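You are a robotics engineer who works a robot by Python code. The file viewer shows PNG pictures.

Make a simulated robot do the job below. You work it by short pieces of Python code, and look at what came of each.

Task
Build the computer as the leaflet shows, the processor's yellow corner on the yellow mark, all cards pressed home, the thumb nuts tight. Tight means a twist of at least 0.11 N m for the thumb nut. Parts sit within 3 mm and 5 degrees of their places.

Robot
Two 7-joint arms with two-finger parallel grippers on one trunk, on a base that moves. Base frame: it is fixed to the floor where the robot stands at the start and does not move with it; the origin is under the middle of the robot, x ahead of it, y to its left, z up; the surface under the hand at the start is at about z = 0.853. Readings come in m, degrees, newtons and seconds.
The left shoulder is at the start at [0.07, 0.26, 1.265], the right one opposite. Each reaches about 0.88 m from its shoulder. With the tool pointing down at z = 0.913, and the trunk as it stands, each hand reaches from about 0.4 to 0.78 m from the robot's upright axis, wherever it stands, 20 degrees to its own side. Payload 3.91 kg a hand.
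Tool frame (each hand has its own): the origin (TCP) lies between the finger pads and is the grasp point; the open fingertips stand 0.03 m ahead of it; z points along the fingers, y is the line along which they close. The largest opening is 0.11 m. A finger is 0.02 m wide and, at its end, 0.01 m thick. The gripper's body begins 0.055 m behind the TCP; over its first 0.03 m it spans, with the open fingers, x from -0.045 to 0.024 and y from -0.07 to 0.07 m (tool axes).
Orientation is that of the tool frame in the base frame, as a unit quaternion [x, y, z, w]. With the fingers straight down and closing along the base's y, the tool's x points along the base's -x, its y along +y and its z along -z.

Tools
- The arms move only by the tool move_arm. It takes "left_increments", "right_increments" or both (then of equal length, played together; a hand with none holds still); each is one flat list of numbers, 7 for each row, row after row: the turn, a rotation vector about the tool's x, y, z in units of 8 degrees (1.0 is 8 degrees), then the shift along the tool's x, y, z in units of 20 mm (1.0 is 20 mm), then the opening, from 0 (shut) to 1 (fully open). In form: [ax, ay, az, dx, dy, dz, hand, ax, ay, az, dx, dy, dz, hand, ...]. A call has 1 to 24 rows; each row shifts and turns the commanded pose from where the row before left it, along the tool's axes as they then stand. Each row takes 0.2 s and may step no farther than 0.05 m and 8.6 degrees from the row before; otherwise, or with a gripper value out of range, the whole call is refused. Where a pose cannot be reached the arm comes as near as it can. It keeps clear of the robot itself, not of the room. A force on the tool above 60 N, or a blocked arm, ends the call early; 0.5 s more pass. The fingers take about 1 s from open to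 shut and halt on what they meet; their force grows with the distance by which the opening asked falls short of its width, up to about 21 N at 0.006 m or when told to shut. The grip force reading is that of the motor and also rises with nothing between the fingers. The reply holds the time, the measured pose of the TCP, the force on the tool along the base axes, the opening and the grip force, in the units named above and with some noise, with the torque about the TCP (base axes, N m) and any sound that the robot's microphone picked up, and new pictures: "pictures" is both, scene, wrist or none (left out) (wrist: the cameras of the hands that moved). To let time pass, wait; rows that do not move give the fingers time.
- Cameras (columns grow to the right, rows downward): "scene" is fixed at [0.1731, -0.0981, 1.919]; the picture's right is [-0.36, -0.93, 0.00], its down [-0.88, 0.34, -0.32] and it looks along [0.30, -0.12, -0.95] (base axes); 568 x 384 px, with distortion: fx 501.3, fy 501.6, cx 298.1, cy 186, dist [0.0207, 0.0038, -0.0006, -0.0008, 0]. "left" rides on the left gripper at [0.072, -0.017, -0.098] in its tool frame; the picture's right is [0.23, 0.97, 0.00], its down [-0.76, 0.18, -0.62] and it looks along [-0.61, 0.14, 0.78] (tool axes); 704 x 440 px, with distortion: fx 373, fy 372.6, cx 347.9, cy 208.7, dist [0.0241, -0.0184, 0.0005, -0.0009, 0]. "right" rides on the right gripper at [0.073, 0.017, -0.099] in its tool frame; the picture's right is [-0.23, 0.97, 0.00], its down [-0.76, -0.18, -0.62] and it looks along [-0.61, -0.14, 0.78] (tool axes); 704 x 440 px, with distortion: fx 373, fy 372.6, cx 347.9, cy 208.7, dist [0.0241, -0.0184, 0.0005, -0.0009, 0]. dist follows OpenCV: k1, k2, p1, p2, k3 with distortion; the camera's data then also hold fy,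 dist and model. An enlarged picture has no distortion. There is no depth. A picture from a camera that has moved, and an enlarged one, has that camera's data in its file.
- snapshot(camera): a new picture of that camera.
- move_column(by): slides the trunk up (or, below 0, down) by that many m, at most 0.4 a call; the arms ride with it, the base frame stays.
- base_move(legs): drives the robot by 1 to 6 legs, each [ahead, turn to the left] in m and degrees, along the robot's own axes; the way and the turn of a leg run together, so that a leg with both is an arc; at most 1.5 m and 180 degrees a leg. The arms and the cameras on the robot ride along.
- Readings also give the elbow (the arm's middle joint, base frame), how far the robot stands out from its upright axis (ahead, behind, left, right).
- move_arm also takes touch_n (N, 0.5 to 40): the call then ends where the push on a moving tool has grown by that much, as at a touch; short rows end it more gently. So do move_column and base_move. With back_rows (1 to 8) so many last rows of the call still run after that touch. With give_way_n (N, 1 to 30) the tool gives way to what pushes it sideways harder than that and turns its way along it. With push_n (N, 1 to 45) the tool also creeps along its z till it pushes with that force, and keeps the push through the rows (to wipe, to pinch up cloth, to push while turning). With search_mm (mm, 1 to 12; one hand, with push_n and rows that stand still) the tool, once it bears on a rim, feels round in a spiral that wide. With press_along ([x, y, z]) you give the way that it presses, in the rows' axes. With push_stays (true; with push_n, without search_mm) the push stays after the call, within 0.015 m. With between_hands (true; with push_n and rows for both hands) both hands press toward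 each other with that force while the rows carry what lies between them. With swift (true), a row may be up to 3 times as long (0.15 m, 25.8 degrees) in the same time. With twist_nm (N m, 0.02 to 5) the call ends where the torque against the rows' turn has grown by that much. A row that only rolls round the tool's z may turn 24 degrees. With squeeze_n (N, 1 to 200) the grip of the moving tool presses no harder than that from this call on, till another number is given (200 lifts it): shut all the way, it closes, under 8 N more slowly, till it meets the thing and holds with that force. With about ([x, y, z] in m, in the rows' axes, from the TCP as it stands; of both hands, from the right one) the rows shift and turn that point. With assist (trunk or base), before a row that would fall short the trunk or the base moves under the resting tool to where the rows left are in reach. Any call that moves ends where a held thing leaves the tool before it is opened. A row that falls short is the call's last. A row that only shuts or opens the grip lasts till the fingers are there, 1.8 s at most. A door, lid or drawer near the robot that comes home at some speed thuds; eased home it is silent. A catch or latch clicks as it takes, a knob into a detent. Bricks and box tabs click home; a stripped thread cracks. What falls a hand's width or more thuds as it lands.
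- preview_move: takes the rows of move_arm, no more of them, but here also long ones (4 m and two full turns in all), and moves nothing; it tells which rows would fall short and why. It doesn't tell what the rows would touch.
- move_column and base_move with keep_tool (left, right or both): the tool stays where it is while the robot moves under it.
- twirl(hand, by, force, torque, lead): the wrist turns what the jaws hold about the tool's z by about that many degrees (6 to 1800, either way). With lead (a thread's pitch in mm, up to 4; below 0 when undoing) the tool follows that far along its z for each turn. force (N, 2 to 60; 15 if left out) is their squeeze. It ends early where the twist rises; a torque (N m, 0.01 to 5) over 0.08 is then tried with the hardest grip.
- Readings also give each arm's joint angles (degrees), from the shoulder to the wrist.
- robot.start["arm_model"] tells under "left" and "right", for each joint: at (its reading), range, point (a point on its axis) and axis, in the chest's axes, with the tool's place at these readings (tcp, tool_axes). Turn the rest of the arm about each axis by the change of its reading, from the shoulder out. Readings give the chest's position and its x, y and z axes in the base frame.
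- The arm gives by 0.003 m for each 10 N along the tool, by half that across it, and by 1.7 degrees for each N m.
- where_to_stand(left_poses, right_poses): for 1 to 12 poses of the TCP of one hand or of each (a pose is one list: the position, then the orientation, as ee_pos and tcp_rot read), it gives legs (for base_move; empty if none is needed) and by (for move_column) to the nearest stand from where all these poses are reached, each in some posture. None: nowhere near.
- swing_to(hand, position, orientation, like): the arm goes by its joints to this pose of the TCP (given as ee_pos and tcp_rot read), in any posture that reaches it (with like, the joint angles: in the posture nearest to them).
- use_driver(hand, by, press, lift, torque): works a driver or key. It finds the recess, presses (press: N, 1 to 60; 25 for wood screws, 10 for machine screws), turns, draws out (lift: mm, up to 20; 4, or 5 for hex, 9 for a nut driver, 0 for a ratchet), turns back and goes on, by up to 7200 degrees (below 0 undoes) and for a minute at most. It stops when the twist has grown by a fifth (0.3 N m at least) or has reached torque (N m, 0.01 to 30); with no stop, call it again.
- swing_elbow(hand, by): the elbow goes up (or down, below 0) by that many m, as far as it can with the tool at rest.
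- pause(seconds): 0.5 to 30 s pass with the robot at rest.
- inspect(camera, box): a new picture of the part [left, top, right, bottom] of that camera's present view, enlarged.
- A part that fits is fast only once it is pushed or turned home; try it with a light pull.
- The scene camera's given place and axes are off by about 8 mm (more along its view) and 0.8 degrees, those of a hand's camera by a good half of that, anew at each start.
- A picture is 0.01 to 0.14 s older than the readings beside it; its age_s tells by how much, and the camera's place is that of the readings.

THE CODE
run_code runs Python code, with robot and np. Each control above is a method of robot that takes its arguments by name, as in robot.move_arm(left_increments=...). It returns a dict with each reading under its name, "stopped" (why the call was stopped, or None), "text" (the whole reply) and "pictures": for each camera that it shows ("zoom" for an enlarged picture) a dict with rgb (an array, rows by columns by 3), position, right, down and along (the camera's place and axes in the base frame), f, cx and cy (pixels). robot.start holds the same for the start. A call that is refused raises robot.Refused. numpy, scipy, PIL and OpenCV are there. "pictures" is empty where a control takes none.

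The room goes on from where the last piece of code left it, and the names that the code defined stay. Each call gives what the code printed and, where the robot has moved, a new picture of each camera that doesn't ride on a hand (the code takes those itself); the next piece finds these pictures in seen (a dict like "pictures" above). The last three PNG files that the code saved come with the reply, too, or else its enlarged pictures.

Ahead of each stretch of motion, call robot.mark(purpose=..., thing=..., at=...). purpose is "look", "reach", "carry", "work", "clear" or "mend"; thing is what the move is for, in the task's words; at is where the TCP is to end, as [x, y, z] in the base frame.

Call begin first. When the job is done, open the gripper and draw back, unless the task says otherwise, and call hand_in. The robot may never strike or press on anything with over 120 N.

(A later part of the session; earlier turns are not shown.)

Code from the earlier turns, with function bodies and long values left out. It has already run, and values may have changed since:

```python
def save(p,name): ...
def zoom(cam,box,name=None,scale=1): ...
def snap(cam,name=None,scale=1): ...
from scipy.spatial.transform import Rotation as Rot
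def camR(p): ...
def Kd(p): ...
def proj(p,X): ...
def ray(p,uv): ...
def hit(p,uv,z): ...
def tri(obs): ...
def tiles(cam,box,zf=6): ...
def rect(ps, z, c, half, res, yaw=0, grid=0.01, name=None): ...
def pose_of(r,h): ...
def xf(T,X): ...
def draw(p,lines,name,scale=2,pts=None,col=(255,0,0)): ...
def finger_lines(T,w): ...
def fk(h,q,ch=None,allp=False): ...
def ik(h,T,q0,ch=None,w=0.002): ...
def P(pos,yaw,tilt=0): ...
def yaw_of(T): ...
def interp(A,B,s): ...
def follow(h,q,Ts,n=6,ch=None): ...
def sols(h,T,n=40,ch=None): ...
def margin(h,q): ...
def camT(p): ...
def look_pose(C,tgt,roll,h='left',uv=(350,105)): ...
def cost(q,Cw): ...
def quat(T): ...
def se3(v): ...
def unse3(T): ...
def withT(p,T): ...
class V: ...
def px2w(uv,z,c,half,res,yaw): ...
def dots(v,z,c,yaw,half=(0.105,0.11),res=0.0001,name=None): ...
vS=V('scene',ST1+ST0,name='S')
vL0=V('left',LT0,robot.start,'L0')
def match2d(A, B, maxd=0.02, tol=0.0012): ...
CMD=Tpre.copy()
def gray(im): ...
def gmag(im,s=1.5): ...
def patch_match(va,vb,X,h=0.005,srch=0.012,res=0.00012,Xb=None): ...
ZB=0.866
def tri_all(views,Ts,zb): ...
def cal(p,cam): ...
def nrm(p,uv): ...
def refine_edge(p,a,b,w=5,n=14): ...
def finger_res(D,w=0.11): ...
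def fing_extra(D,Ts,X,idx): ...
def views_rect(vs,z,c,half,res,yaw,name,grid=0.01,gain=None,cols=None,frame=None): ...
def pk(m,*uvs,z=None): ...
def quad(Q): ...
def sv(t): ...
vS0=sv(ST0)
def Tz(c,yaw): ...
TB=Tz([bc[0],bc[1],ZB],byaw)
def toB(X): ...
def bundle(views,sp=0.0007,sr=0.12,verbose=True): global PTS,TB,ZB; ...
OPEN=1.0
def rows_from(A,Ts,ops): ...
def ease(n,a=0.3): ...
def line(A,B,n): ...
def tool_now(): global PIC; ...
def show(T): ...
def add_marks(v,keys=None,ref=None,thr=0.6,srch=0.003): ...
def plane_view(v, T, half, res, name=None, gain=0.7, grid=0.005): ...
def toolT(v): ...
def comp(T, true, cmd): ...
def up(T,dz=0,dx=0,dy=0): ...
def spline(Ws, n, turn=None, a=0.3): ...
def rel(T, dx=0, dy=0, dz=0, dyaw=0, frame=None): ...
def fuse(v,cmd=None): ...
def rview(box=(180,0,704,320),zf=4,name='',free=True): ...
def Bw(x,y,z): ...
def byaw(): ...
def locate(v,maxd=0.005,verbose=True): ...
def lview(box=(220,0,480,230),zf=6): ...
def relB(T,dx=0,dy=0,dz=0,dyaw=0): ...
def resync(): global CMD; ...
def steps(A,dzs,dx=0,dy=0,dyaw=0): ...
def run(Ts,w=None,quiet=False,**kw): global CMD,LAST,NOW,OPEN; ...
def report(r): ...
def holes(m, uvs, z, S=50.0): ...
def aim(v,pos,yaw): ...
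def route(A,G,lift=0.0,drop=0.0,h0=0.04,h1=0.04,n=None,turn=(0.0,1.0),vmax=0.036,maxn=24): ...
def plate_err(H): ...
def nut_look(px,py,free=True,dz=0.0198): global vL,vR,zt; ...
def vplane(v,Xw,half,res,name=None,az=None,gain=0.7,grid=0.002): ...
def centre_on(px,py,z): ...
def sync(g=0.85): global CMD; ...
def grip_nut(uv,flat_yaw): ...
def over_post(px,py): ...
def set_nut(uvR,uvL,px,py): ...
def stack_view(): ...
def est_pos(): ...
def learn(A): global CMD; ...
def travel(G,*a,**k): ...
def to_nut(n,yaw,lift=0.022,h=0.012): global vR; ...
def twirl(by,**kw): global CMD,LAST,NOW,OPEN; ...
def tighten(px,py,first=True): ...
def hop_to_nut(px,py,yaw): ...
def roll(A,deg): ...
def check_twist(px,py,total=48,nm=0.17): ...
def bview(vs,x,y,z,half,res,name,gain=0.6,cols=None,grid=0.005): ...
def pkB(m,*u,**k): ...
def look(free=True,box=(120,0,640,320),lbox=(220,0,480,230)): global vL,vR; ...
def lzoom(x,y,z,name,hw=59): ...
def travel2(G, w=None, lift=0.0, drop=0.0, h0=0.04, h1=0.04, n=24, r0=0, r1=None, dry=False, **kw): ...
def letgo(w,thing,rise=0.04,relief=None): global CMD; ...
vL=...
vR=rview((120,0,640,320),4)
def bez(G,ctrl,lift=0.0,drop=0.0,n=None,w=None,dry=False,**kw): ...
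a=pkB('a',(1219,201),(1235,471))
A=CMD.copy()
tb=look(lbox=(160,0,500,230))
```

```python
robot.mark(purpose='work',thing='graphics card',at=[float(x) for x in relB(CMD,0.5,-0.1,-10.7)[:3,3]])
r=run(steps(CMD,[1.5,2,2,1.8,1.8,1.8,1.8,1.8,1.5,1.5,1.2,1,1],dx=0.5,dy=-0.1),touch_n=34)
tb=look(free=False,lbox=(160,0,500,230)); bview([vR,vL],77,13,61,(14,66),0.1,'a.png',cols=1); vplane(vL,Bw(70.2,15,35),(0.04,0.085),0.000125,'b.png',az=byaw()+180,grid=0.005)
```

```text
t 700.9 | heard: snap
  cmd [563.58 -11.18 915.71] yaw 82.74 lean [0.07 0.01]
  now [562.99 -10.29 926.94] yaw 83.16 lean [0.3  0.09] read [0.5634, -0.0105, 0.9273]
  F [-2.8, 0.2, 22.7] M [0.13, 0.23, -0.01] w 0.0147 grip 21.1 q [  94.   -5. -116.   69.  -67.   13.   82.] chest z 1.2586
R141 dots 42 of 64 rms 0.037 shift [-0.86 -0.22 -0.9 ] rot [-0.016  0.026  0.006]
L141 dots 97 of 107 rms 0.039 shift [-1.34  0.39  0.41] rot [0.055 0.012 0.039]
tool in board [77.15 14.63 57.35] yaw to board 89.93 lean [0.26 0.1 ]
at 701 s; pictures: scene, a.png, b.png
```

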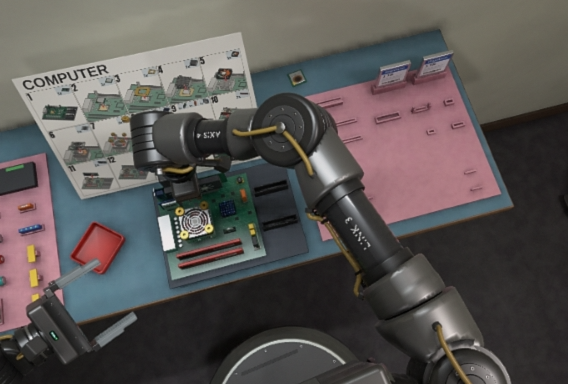

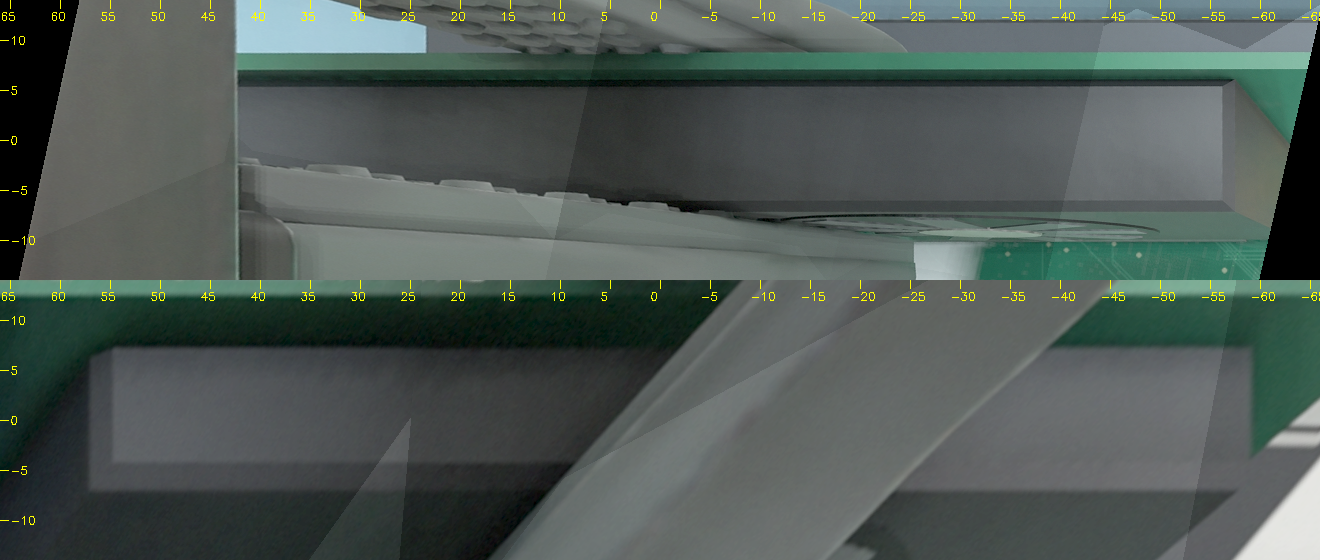

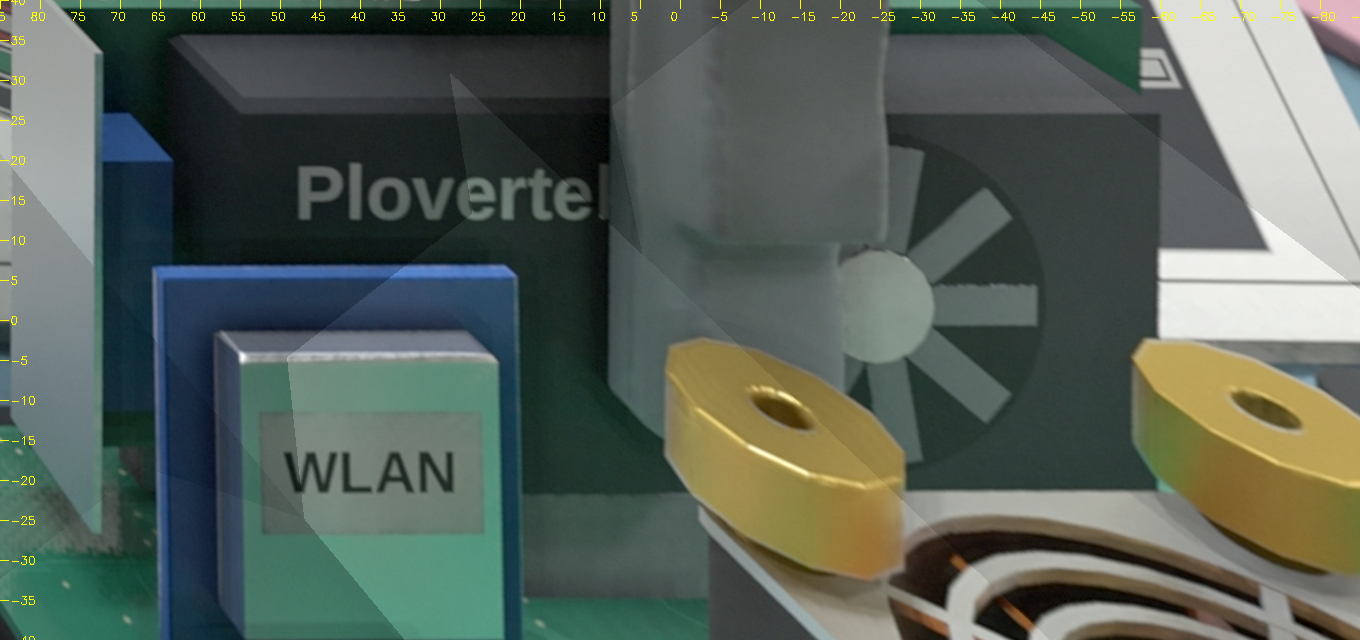

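```python
vLb=lview((300,0,560,230))
bview([vS,vLb,vL0],2,-145,20,(58,48),0.2,'a.png',grid=0.01)
```

```text
L141 dots 79 of 86 rms 0.041 shift [-1.27  0.41  0.36] rot [0.045 0.023 0.035]
at 701 s; pictures: a.png
```

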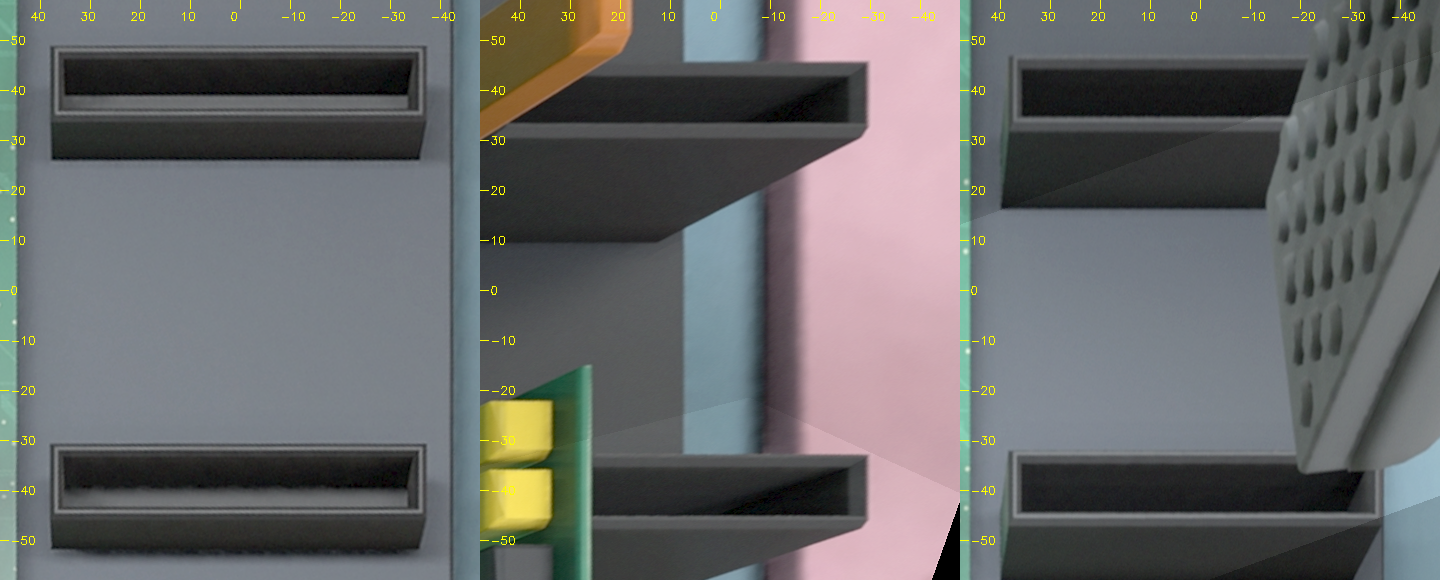

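```python
print(pkB('a',(421,51),(867,63)),pkB('a',(421,113),(867,124)),pkB('a',(421,449),(867,456)),pkB('a',(421,511),(867,517),(1379,515)))
print(pkB('a',(57,51),(1018,58)),pkB('a',(57,113),(1018,119)),pkB('a',(57,449),(1018,454)),pkB('a',(57,511),(1018,515)))
print('base',pkB('a',(420,159),(657,242)), pkB('a',(52,159),(1002,208)))
bview([vS,vLb,vL0],45,-145,16,(12,42),0.065,'a.png',grid=0.005,cols=1)
```

```text
[  51.1518 -181.4105   16.2784] [  38.7288 -181.405    16.2788] [ -28.7242 -181.4168   16.2728] [ -41.1207 -181.5764   16.2245]
[  50.882  -108.6097   16.6897] [  38.3214 -108.5976   17.0568] [ -29.033  -108.6052   16.8278] [ -41.6081 -108.5871   17.376 ]
base [  37.6428 -182.8838   -9.6013] [  37.674  -107.2347   -9.4016]
at 701 s; pictures: a.png
```

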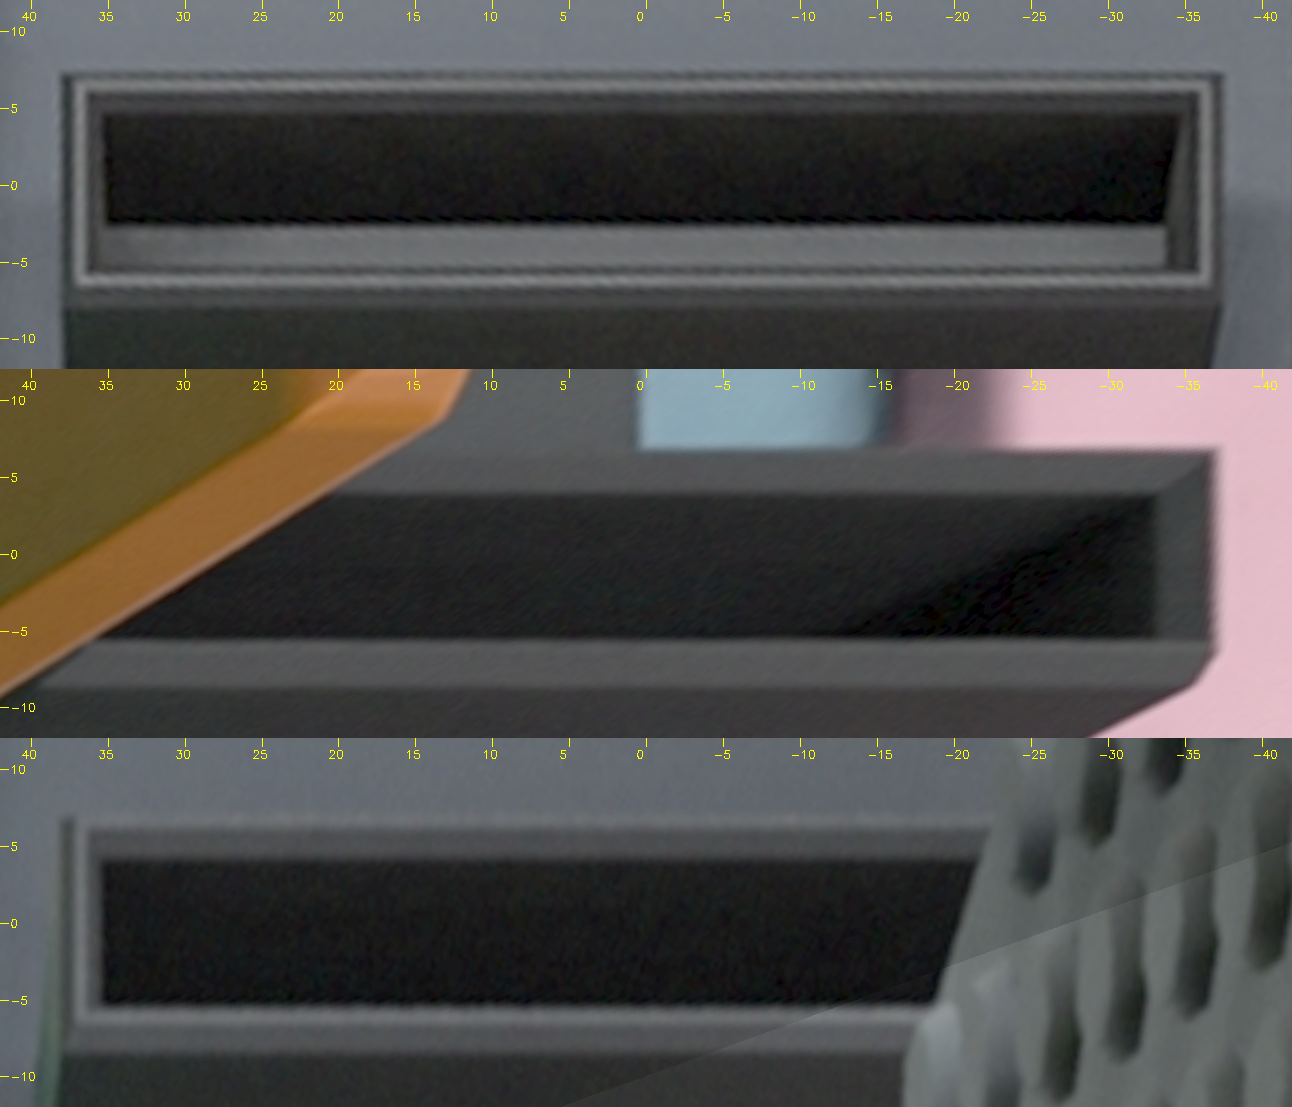

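```python
def pv(Ts):
    return robot.preview_move(right_increments=rows_from(CMD,Ts,[OPEN]*len(Ts)))['text']
for y in (-473.8,-573.6):
    for yaw in (90,):
        Ts=[up(CMD,0.06),P(Bw(120,-300,140),byaw()+yaw),P(Bw(221,y,130),byaw()+yaw),P(Bw(221,y,95),byaw()+yaw),P(Bw(221,y,135),byaw()+yaw)]
        print(y,yaw,pv(Ts))
print(robot.where_to_stand(right_poses=[list(Bw(221,-573.6,z))+list(Rot.from_matrix(P([0,0,0],byaw()+90)[:3,:3]).as_quat()) for z in (92,135)]))
```

```text
-473.8 90 every row is in reach
-573.6 90 right hand would fall short: row 3, 4, 5 (row 3: joint 3 at its end (1 is at the shoulder); short by 0.037 m and 0.0 degrees; another posture of the arm reaches the last pose; with assist the robot looks for a place from which the rows are in reach)
{'stopped': None, 'text': 'legs: [[0.15, 0.0]]\nby: 0.0', 'legs': [[0.15, 0.0]], 'by': 0.0, 'pictures': {}}
at 701 s; pictures: scene
```

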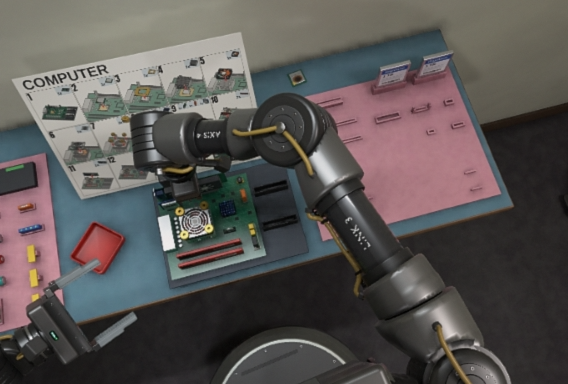

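```python
r=letgo(0.023,'graphics card',relief=0.0098)
G=P(Bw(221,-473.8,128),byaw()+90)
robot.mark(purpose='reach',thing='drive',at=[float(x) for x in G[:3,3]])
r=bez(G,[(77,15,150),(85,-260,140),(221,-470,160)],lift=0.04,drop=0.006,w=0.028,n=22)
if r:
    vR=rview((120,0,640,320),4); tb=toB(toolT(vR)[:3,3])*1000; print(tb, yaw_of(toolT(vR))-byaw())
    bview([vR,vS0],221,-473.8,86.3,(14,50),0.08,'a.png',cols=1)
    snap('right','b.png',1.5)
```

```text
t 702.3 | 
  cmd [563.58 -11.18 925.51] yaw 82.74 lean [0.07 0.01]
  now [563.97 -10.84 924.97] yaw 83.08 lean [0.   0.14] read [0.5629, -0.0135, 0.9238]
  F [0.7, -0.9, 0.8] M [-0.02, 0.01, 0.0] w 0.0223 grip 0.1 q [  94.   -4. -116.   70.  -67.   13.   83.] chest z 1.2576
t 707.0 | 
  cmd [ 647.71 -512.68  996.95] yaw 83.23 lean [ 0. -0.]
  now [ 649.89 -512.    998.29] yaw 83.29 lean [-0.07 -0.06] read [0.6489, -0.5115, 0.9971]
  F [-0.2, -0.7, -0.1] M [0.03, 0.0, 0.0] w 0.0273 grip 0.0 q [  99.   28. -141.   34.  -67.   43.   18.] chest z 1.2597
[ 222.1838 -472.6359  128.3681] 90.05606987852138
at 707 s; pictures: scene, a.png, b.png
```

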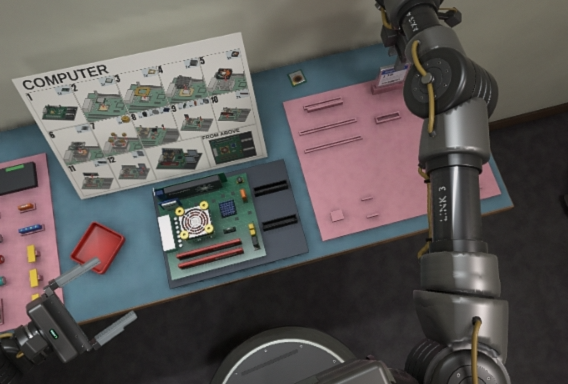

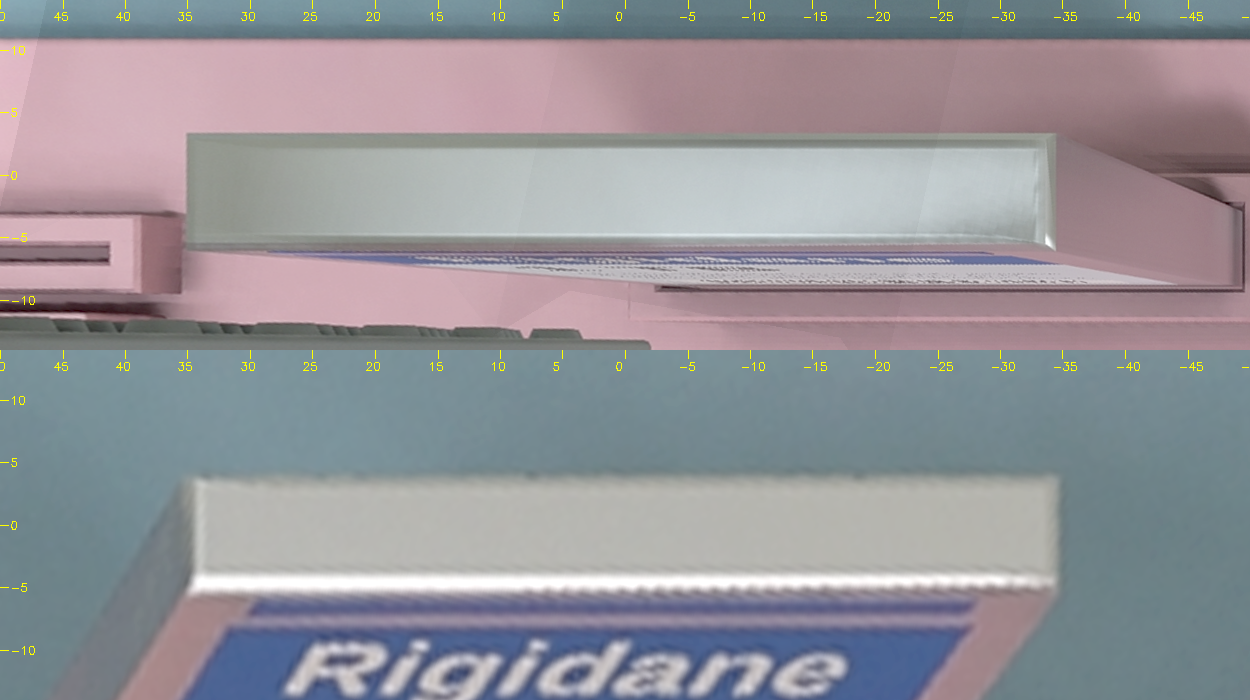

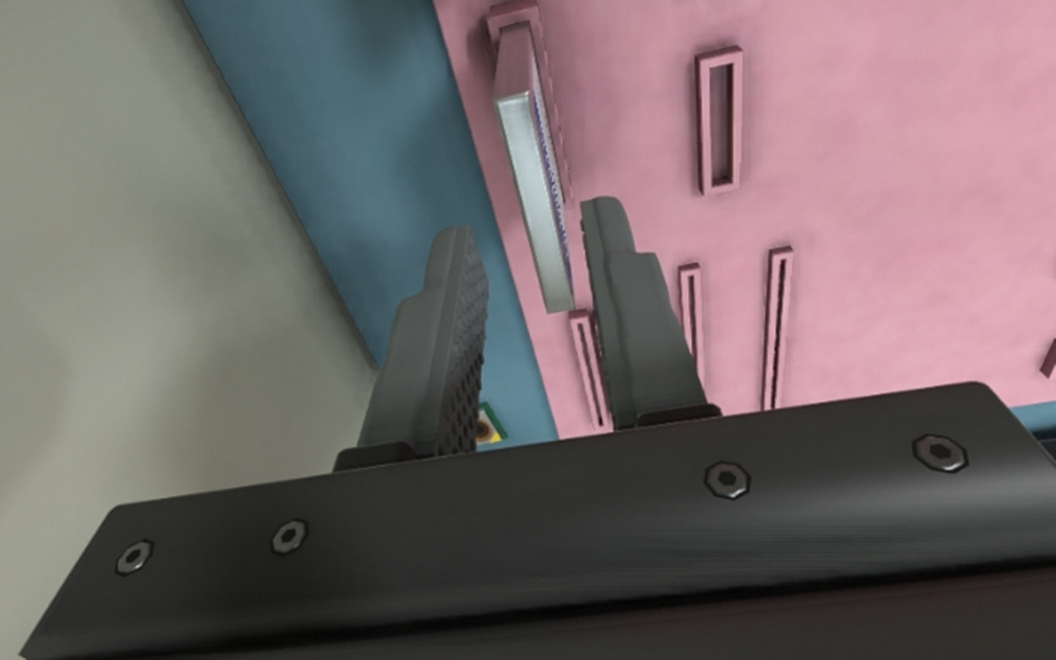

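```python
G=aim(vR,Bw(219.7,-473.6,84),byaw()+90)
M=G.copy(); M[2,3]=CMD[2,3]-0.011
r=run([interp(CMD,M,0.5),M,interp(M,G,0.3),interp(M,G,0.62),interp(M,G,0.87),G],w=[0.027,0.026,0.024,0.022,0.02,0.018])
vR=rview((120,0,640,320),4); tb=toB(toolT(vR)[:3,3])*1000; print(tb, yaw_of(toolT(vR))-byaw())
bview([vR],tb[0],tb[1],86.3,(14,50),0.08,'a.png',cols=1)
```

```text
t 708.7 | 
  cmd [ 646.31 -512.43  952.91] yaw 83.31 lean [0.04 0.01]
  now [ 647.77 -512.31  953.54] yaw 83.28 lean [ 0.37 -0.18] read [0.6478, -0.5128, 0.9531]
  F [0.3, -0.2, -0.7] M [-0.01, -0.01, 0.0] w 0.0174 grip 0.1 q [  95.   29. -137.   35.  -64.   38.   20.] chest z 1.2597
[ 220.5245 -473.7778   84.1365] 90.04059123507756
at 709 s; pictures: scene, a.png
```

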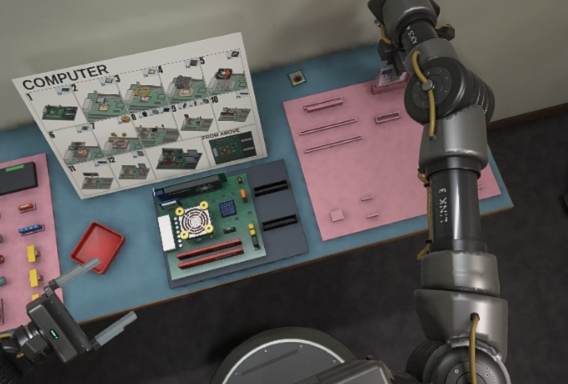

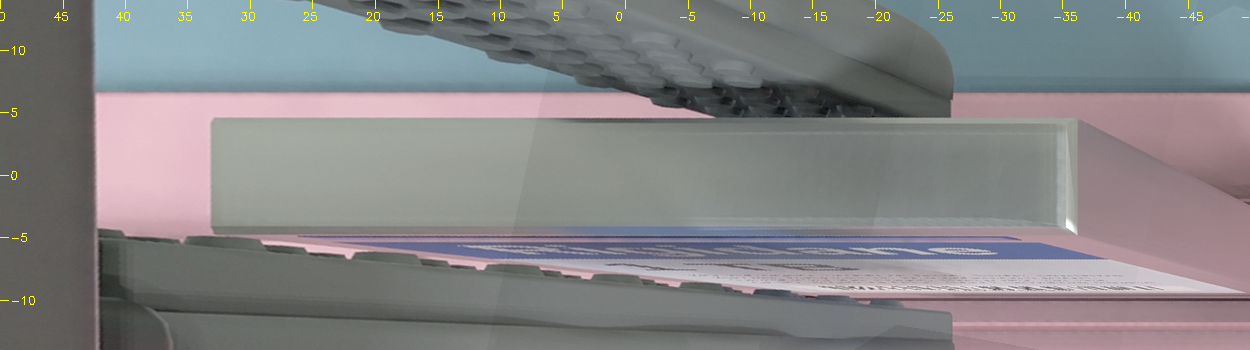

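```python
r=run([CMD.copy()],w=0.0,quiet=True); r=run([CMD.copy()],w=0.0)
ok=0.007<r['right_gripper_width']<0.0105
if ok:
    G=P(Bw(45,-144.1,124),byaw()+90)
    robot.mark(purpose='carry',thing='drive',at=[float(x) for x in G[:3,3]])
    r=run(steps(CMD,[-2,-4,-7,-10,-12]),touch_n=12)
    if not r['stopped']:
        r=bez(G,[(220,-473,150),(60,-330,145),(45,-144,155)],lift=0.008,drop=0.006,n=17)
        if r:
            tb=look(lbox=(260,0,560,230)); bview([vR,vL],45,-145,tb[2]-97.8,(14,46),0.07,'a.png',cols=1); vplane(vL,Bw(tb[0]-4.75,-145,40),(0.04,0.05),0.0001,'b.png',az=byaw()+180,grid=0.005); snap('right','c.png',1.5)
```

```text
t 709.5 | 
  cmd [ 646.31 -512.43  952.91] yaw 83.31 lean [0.04 0.01]
  now [ 644.61 -510.86  953.19] yaw 83.34 lean [ 0.38 -0.23] read [0.6475, -0.5127, 0.9537]
  F [0.8, -0.3, 0.4] M [0.0, -0.03, 0.0] w 0.0094 grip 21.0 q [  95.   29. -137.   35.  -64.   38.   20.] chest z 1.2597
t 711.5 | 
  cmd [ 646.31 -512.43  987.91] yaw 83.31 lean [0.04 0.01]
  now [ 646.22 -510.84  989.45] yaw 83.32 lean [ 0.31 -0.15] read [0.6455, -0.5142, 0.9899]
  F [-0.9, 0.3, 0.1] M [0.04, -0.04, 0.02] w 0.0094 grip 21.2 q [  99.   30. -138.   37.  -67.   38.   19.] chest z 1.2597
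t 715.3 | 
  cmd [ 511.77 -164.54  992.95] yaw 83.23 lean [ 0. -0.]
  now [ 513.7  -163.73  993.71] yaw 83.29 lean [ 0.33 -0.2 ] read [0.5125, -0.1648, 0.9941]
  F [-0.3, -0.5, -0.7] M [0.03, 0.03, 0.02] w 0.0094 grip 21.4 q [ 104.   21. -112.  103.  -71.    8.   88.] chest z 1.2601
R149 dots 88 of 107 rms 0.051 shift [ 1.06  0.17 -0.49] rot [0.05  0.099 0.071]
L149 dots 93 of 104 rms 0.047 shift [-1.21  1.11 -0.06] rot [ 0.046 -0.046  0.018]
tool in board [  46.54 -143.67  124.41] yaw to board 90.12 lean [ 0.25 -0.12]
at 715 s; pictures: scene, a.png, b.png, c.png
```

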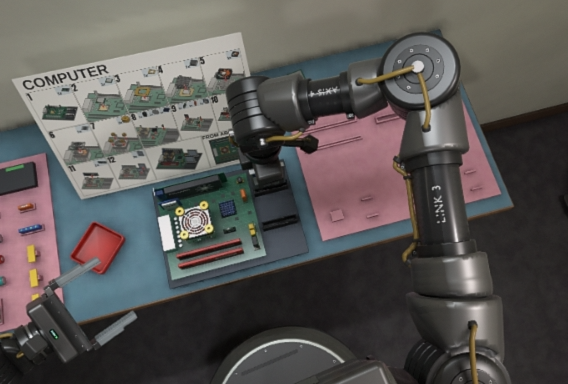

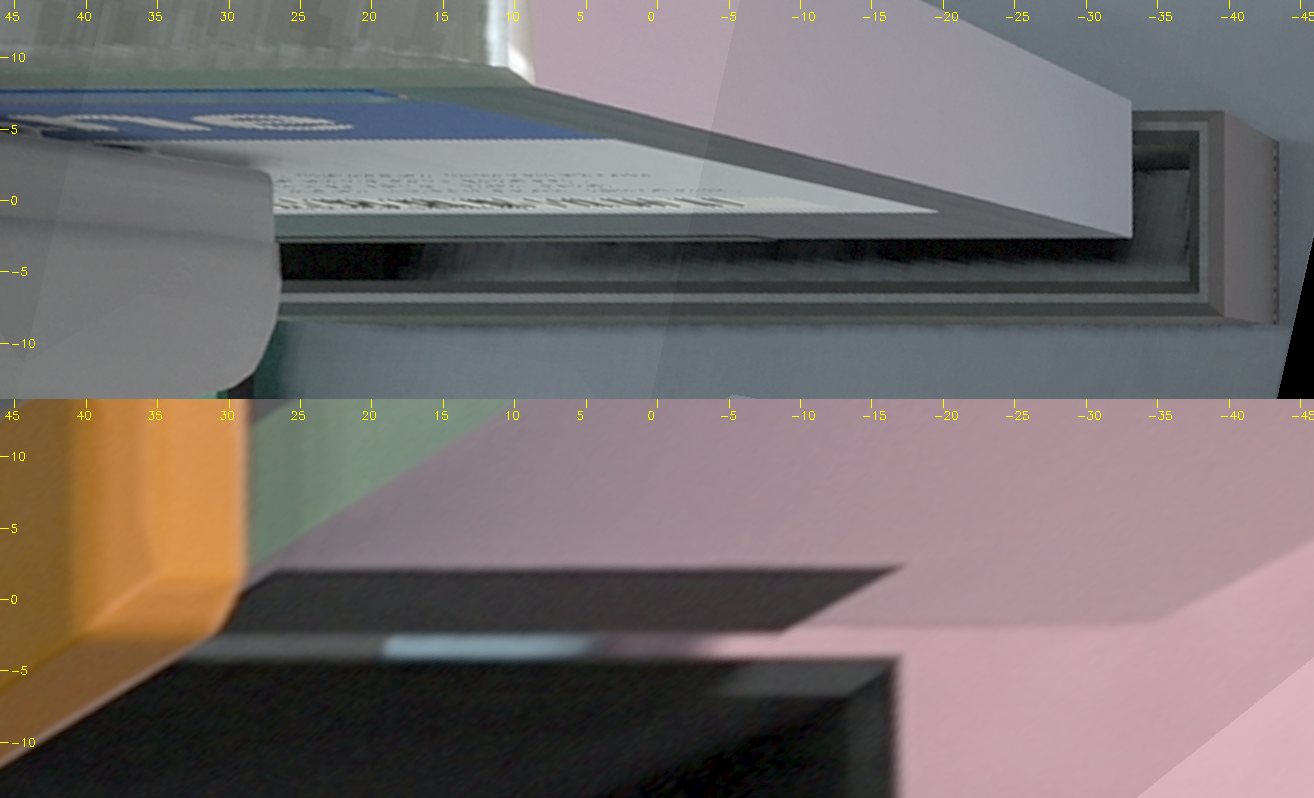

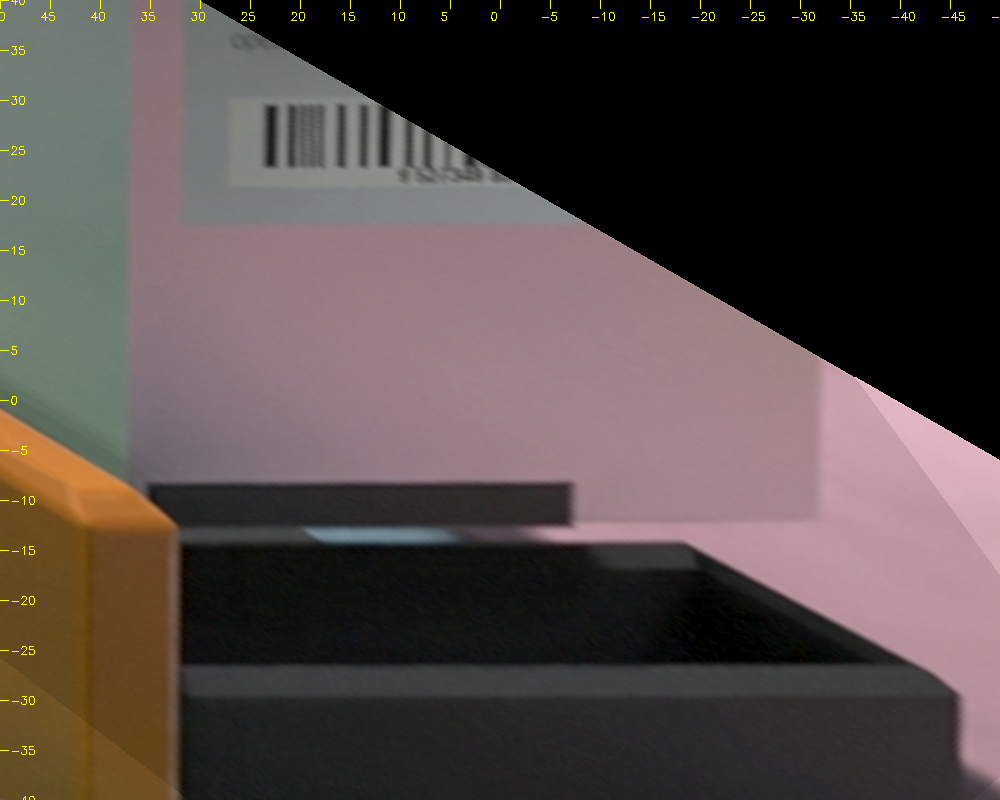

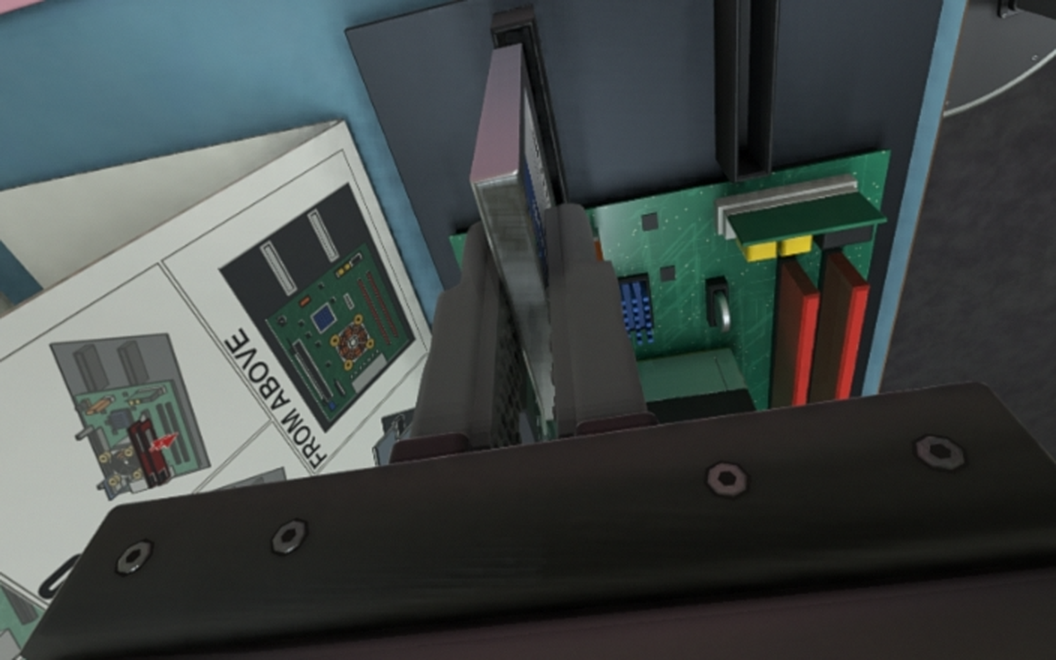

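```python
a=pkB('a',(1132,238),(1152,625)); print('low right front',a,'back',pkB('a',(1132,101),z=ZB+a[2]/1000), 'front mid',pkB('a',(280,241),z=ZB+a[2]/1000))
print('rim',[pkB('a',u,z=ZB+0.0163) for u in [(1205,126),(1205,298),(285,298)]])
bview([vR,vL],45,-145,tb[2]+1.5,(14,46),0.07,'b.png',cols=1)
```

```text
low right front [  42.3905 -178.3395   27.2707] back [  51.859  -178.3818   27.2707] front mid [  42.092  -118.9425   27.2707]
rim [array([  51.1884, -181.4202,   16.3   ]), array([  38.5206, -181.4202,   16.3   ]), array([  38.5206, -113.6621,   16.3   ])]
at 715 s; pictures: b.png
```

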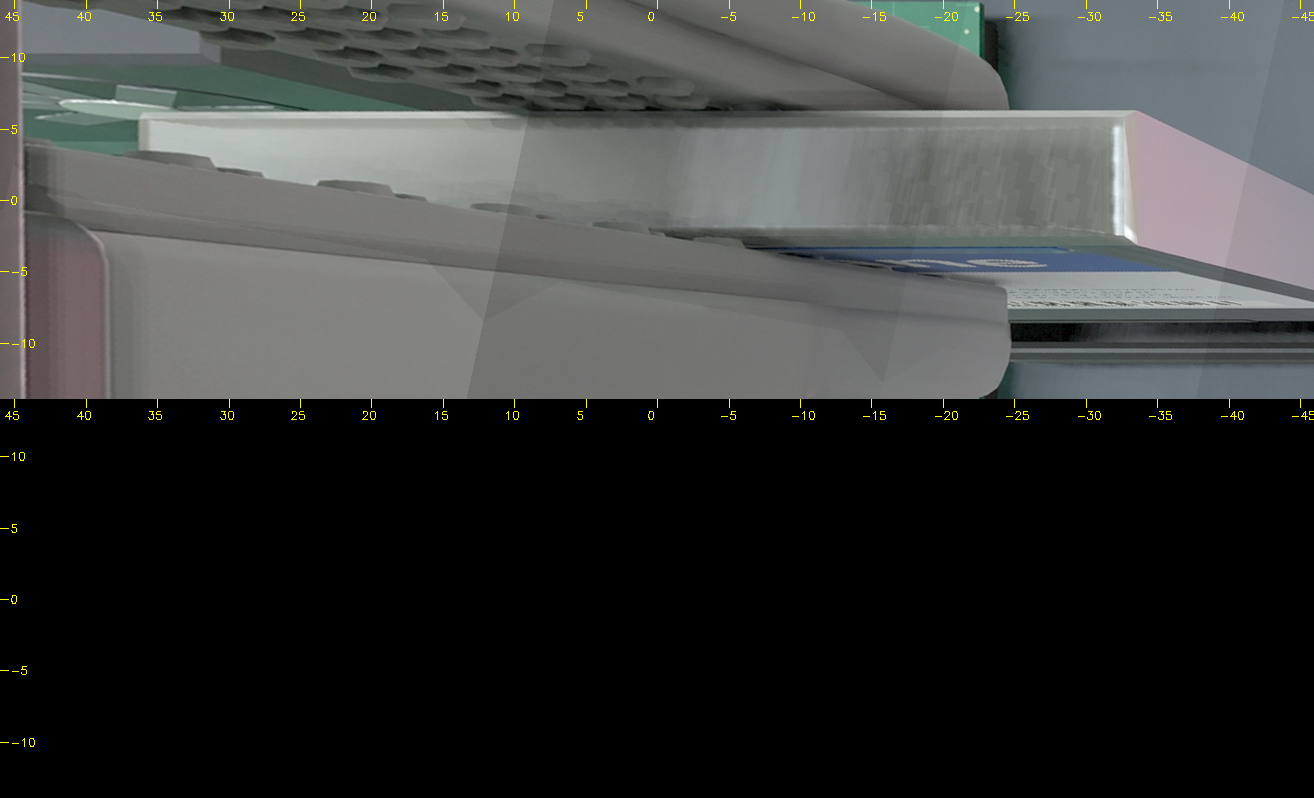

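```python
G=aim(vR,Bw(44.85,-145.1,115.8),byaw()+89.9); A=CMD.copy()
M=G.copy(); M[2,3]+=0.003
r=run([interp(A,M,0.55),M,G])
tb=look(lbox=(260,0,560,230)); bview([vR,vL],45,-145,tb[2]-97.2,(14,46),0.07,'a.png',cols=1)
```

```text
t 716.2 | 
  cmd [ 510.41 -165.78  984.88] yaw 82.97 lean [-0.19  0.22]
  now [ 510.23 -166.1   985.68] yaw 82.83 lean [-0.09 -0.06] read [0.5104, -0.167, 0.9842]
  F [0.3, 0.6, -2.0] M [-0.01, -0.02, 0.01] w 0.0094 grip 21.1 q [ 102.   22. -112.  104.  -70.    7.   88.] chest z 1.2601
R150 dots 82 of 98 rms 0.047 shift [ 0.11 -0.27 -0.54] rot [0.057 0.087 0.03 ]
L150 dots 92 of 100 rms 0.038 shift [-1.24  1.08 -0.01] rot [ 0.043 -0.048  0.019]
tool in board [  43.78 -146.3   115.19] yaw to board 89.62 lean [-0.18 -0.03]
at 716 s; pictures: scene, a.png
```

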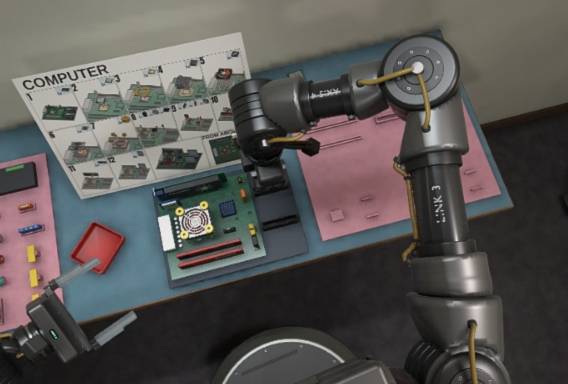

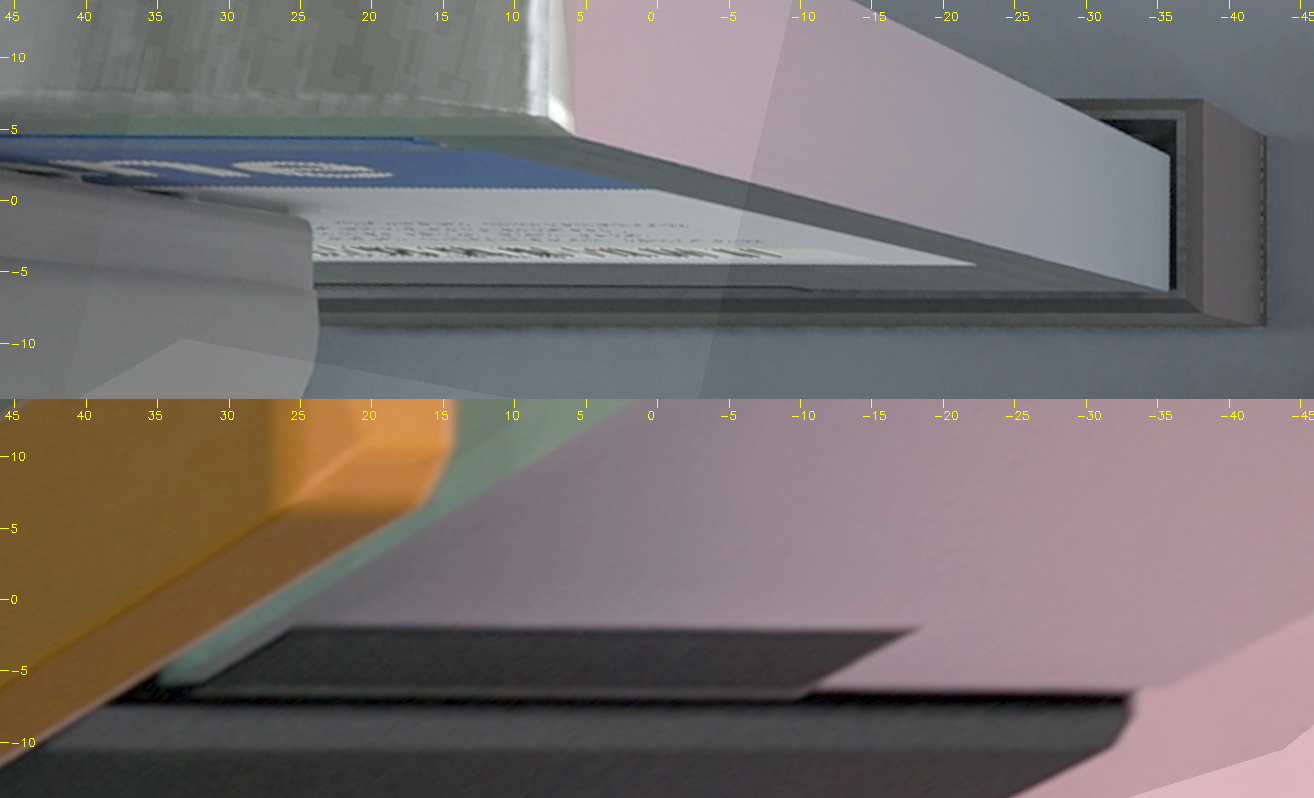

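```python
r=run([relB(CMD,1.1,0.8,-0.6,0.2)])
tb=look(lbox=(260,0,560,230)); T=toolT(vR); ln=np.degrees(TB[:3,:3].T@T[:3,2])[:2]
bot=tb[:2]+np.radians(ln)*97+np.array([0.0,0.42]); e=np.array([44.85,-145.0])-bot; print('bottom',bot,'err',e)
bview([vR,vL],45,-145,tb[2]-97.2,(14,46),0.07,'a.png',cols=1)
if np.abs(e).max()<0.7:
    robot.mark(purpose='work',thing='drive',at=[float(x) for x in relB(CMD,e[0],e[1],-27)[:3,3]])
    r=run(steps(CMD,[1.2,1.5,2,3,4,4,4,3,2.5,2,1.8,1.5,1.5,1.2,1.2,1,1],dx=e[0]*0.7,dy=e[1]*0.7),touch_n=26)
    tb=look(free=False,lbox=(260,0,560,230))
    vplane(vL,Bw(40.1,-145,30),(0.04,0.05),0.0001,'b.png',az=byaw()+180,grid=0.005)
```

```text
t 716.8 | 
  cmd [ 511.6  -165.12  984.28] yaw 83.17 lean [-0.19  0.22]
  now [ 512.25 -164.96  985.21] yaw 83.23 lean [-0.2  -0.08] read [0.511, -0.1658, 0.9827]
  F [-0.2, -0.9, -0.9] M [0.01, 0.0, -0.03] w 0.0094 grip 21.0 q [ 102.   22. -113.  103.  -70.    7.   87.] chest z 1.2601
R151 dots 83 of 97 rms 0.048 shift [-0.11 -0.12 -0.2 ] rot [ 0.088 -0.004  0.037]
L151 dots 91 of 101 rms 0.035 shift [-1.18  1.07 -0.04] rot [ 0.045 -0.046  0.017]
tool in board [  44.56 -145.01  114.57] yaw to board 90.03 lean [-0.19 -0.02]
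bottom [  44.2386 -144.6228] err [ 0.6114 -0.3772]
t 720.4 | heard: snap
  cmd [ 511.99 -165.43  947.88] yaw 83.17 lean [-0.19  0.22]
  now [ 511.23 -165.09  957.81] yaw 83.28 lean [0.18 0.35] read [0.5124, -0.1652, 0.958]
  F [2.8, -2.4, 19.1] M [0.0, 0.11, 0.02] w 0.0095 grip 21.0 q [  99.   22. -113.  102.  -68.    4.   86.] chest z 1.2604
R152 dots 74 of 90 rms 0.055 shift [-0.66 -0.18 -1.21] rot [0.075 0.024 0.009]
L152 dots 92 of 100 rms 0.04 shift [-1.75  0.24  0.1 ] rot [ 0.083 -0.021  0.077]
tool in board [  44.77 -144.82   87.9 ] yaw to board 90.06 lean [0.1  0.44]
at 720 s; pictures: scene, a.png, b.png
```

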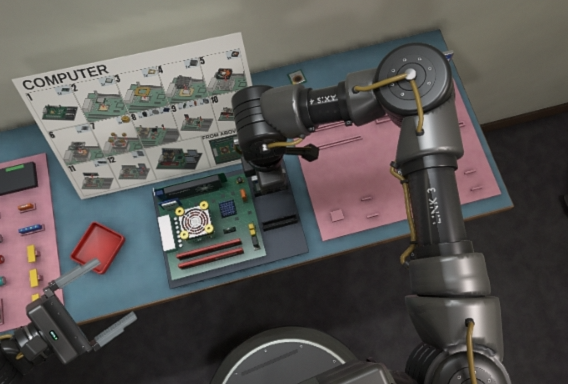

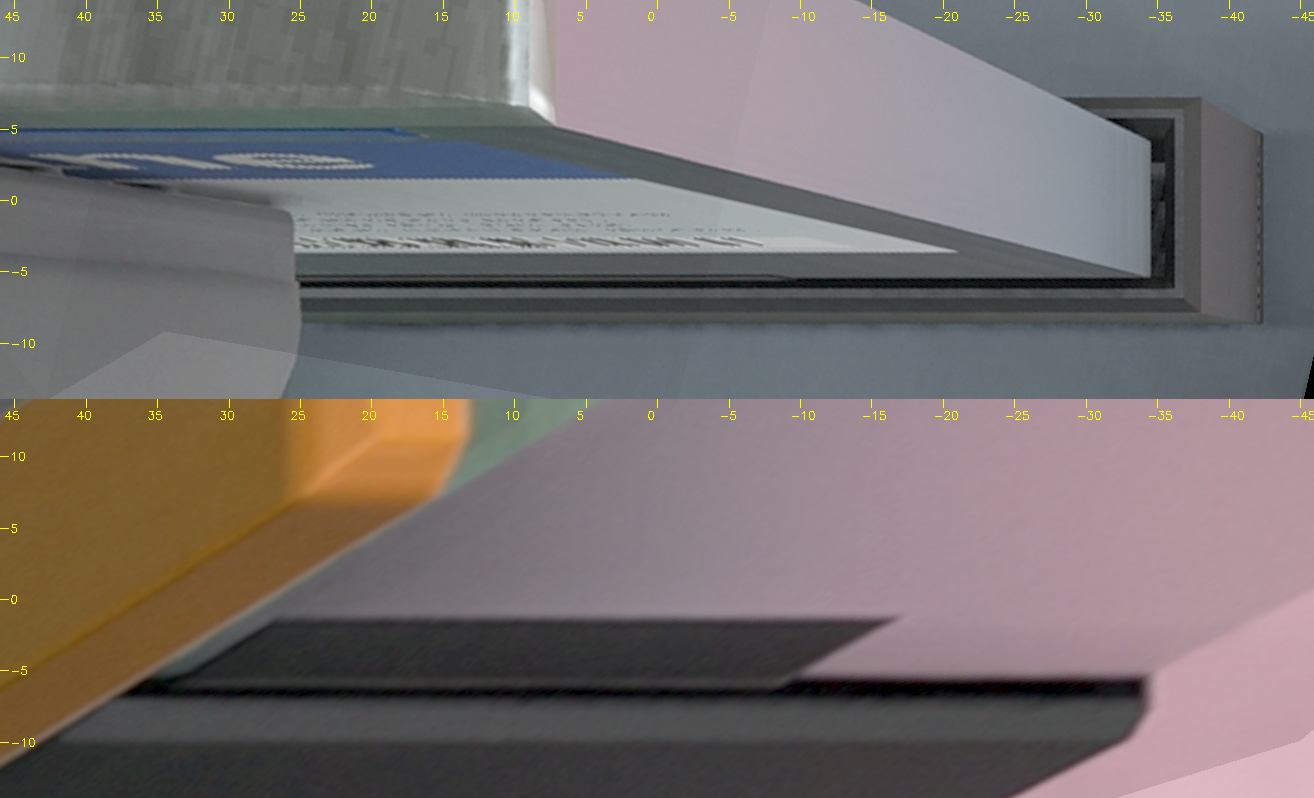

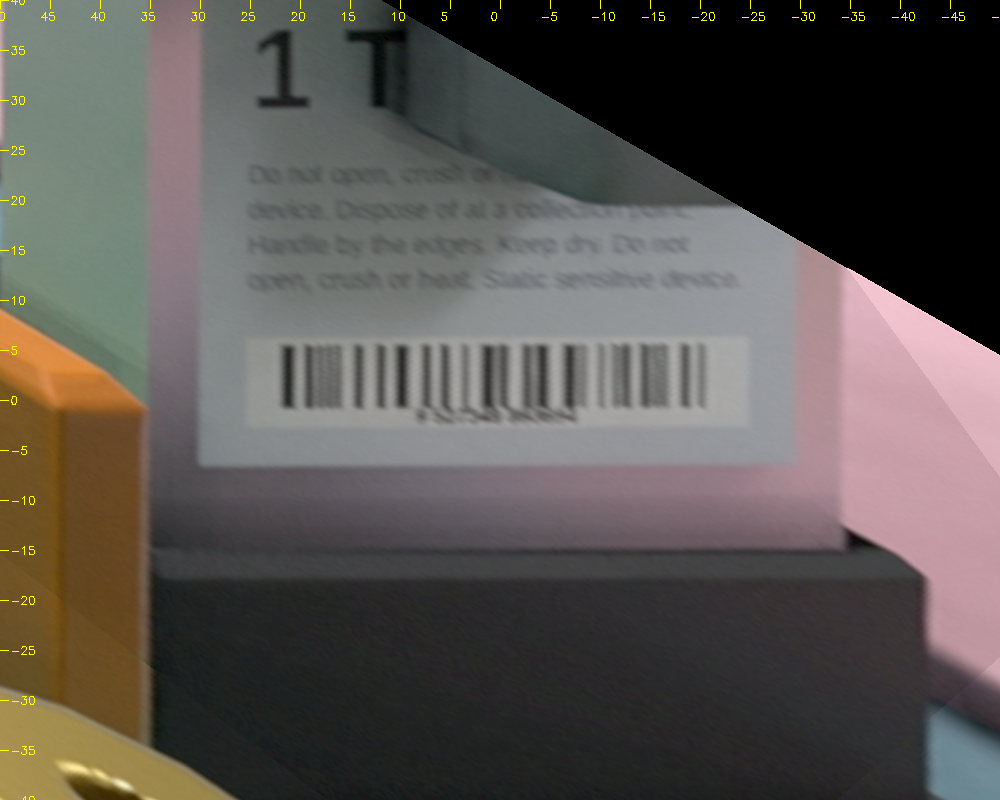

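```python
def PT(x,y,z,tilt): return P(Bw(x,y,z),byaw()+90,tilt)
print(np.degrees(TB[:3,:3].T@PT(0,0,0,15)[:3,2]))
for tilt in (0,10,15,20,25,30):
  for y in (-573.6,):
    s=1 if (TB[:3,:3].T@PT(0,0,0,15)[:3,2])[1]<0 else -1
    t=s*tilt; dy=np.tan(np.radians(tilt))*10
    Ts=[up(CMD,0.06),PT(120,-350,150,t/2),PT(219.7,y+dy,130,t),PT(219.7,y+dy,84,t),PT(219.7,y+dy,128,t)]
    print(tilt,y,pv(Ts)[:260])
```

```text
[ -0.      14.8292 -55.3435]
0 -573.6 right hand would fall short: row 3, 4, 5 (row 3: joint 3 at its end (1 is at the shoulder); short by 0.033 m and 0.0 degrees; another posture of the arm reaches the last pose; with assist the robot looks for a place from which the rows are in reach)
10 -573.6 right hand would fall short: row 3, 4, 5 (row 3: joint 3 at its end (1 is at the shoulder); short by 0.018 m and 0.0 degrees; another posture of the arm reaches the last pose; with assist the robot looks for a place from which the rows are in reach)
15 -573.6 right hand would fall short: row 3, 4, 5 (row 3: joint 3 at its end (1 is at the shoulder); short by 0.01 m and 0.0 degrees; another posture of the arm reaches the last pose; with assist the robot looks for a place from which the rows are in reach)
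20 -573.6 right hand would fall short: row 4 (row 4: joint 3 at its end (1 is at the shoulder); short by 0.045 m and 0.0 degrees; another posture of the arm reaches the last pose; with assist the robot looks for a place from which the rows are in reach)
25 -573.6 every row is in reach
30 -573.6 every row is in reach
at 720 s; pictures: scene
```

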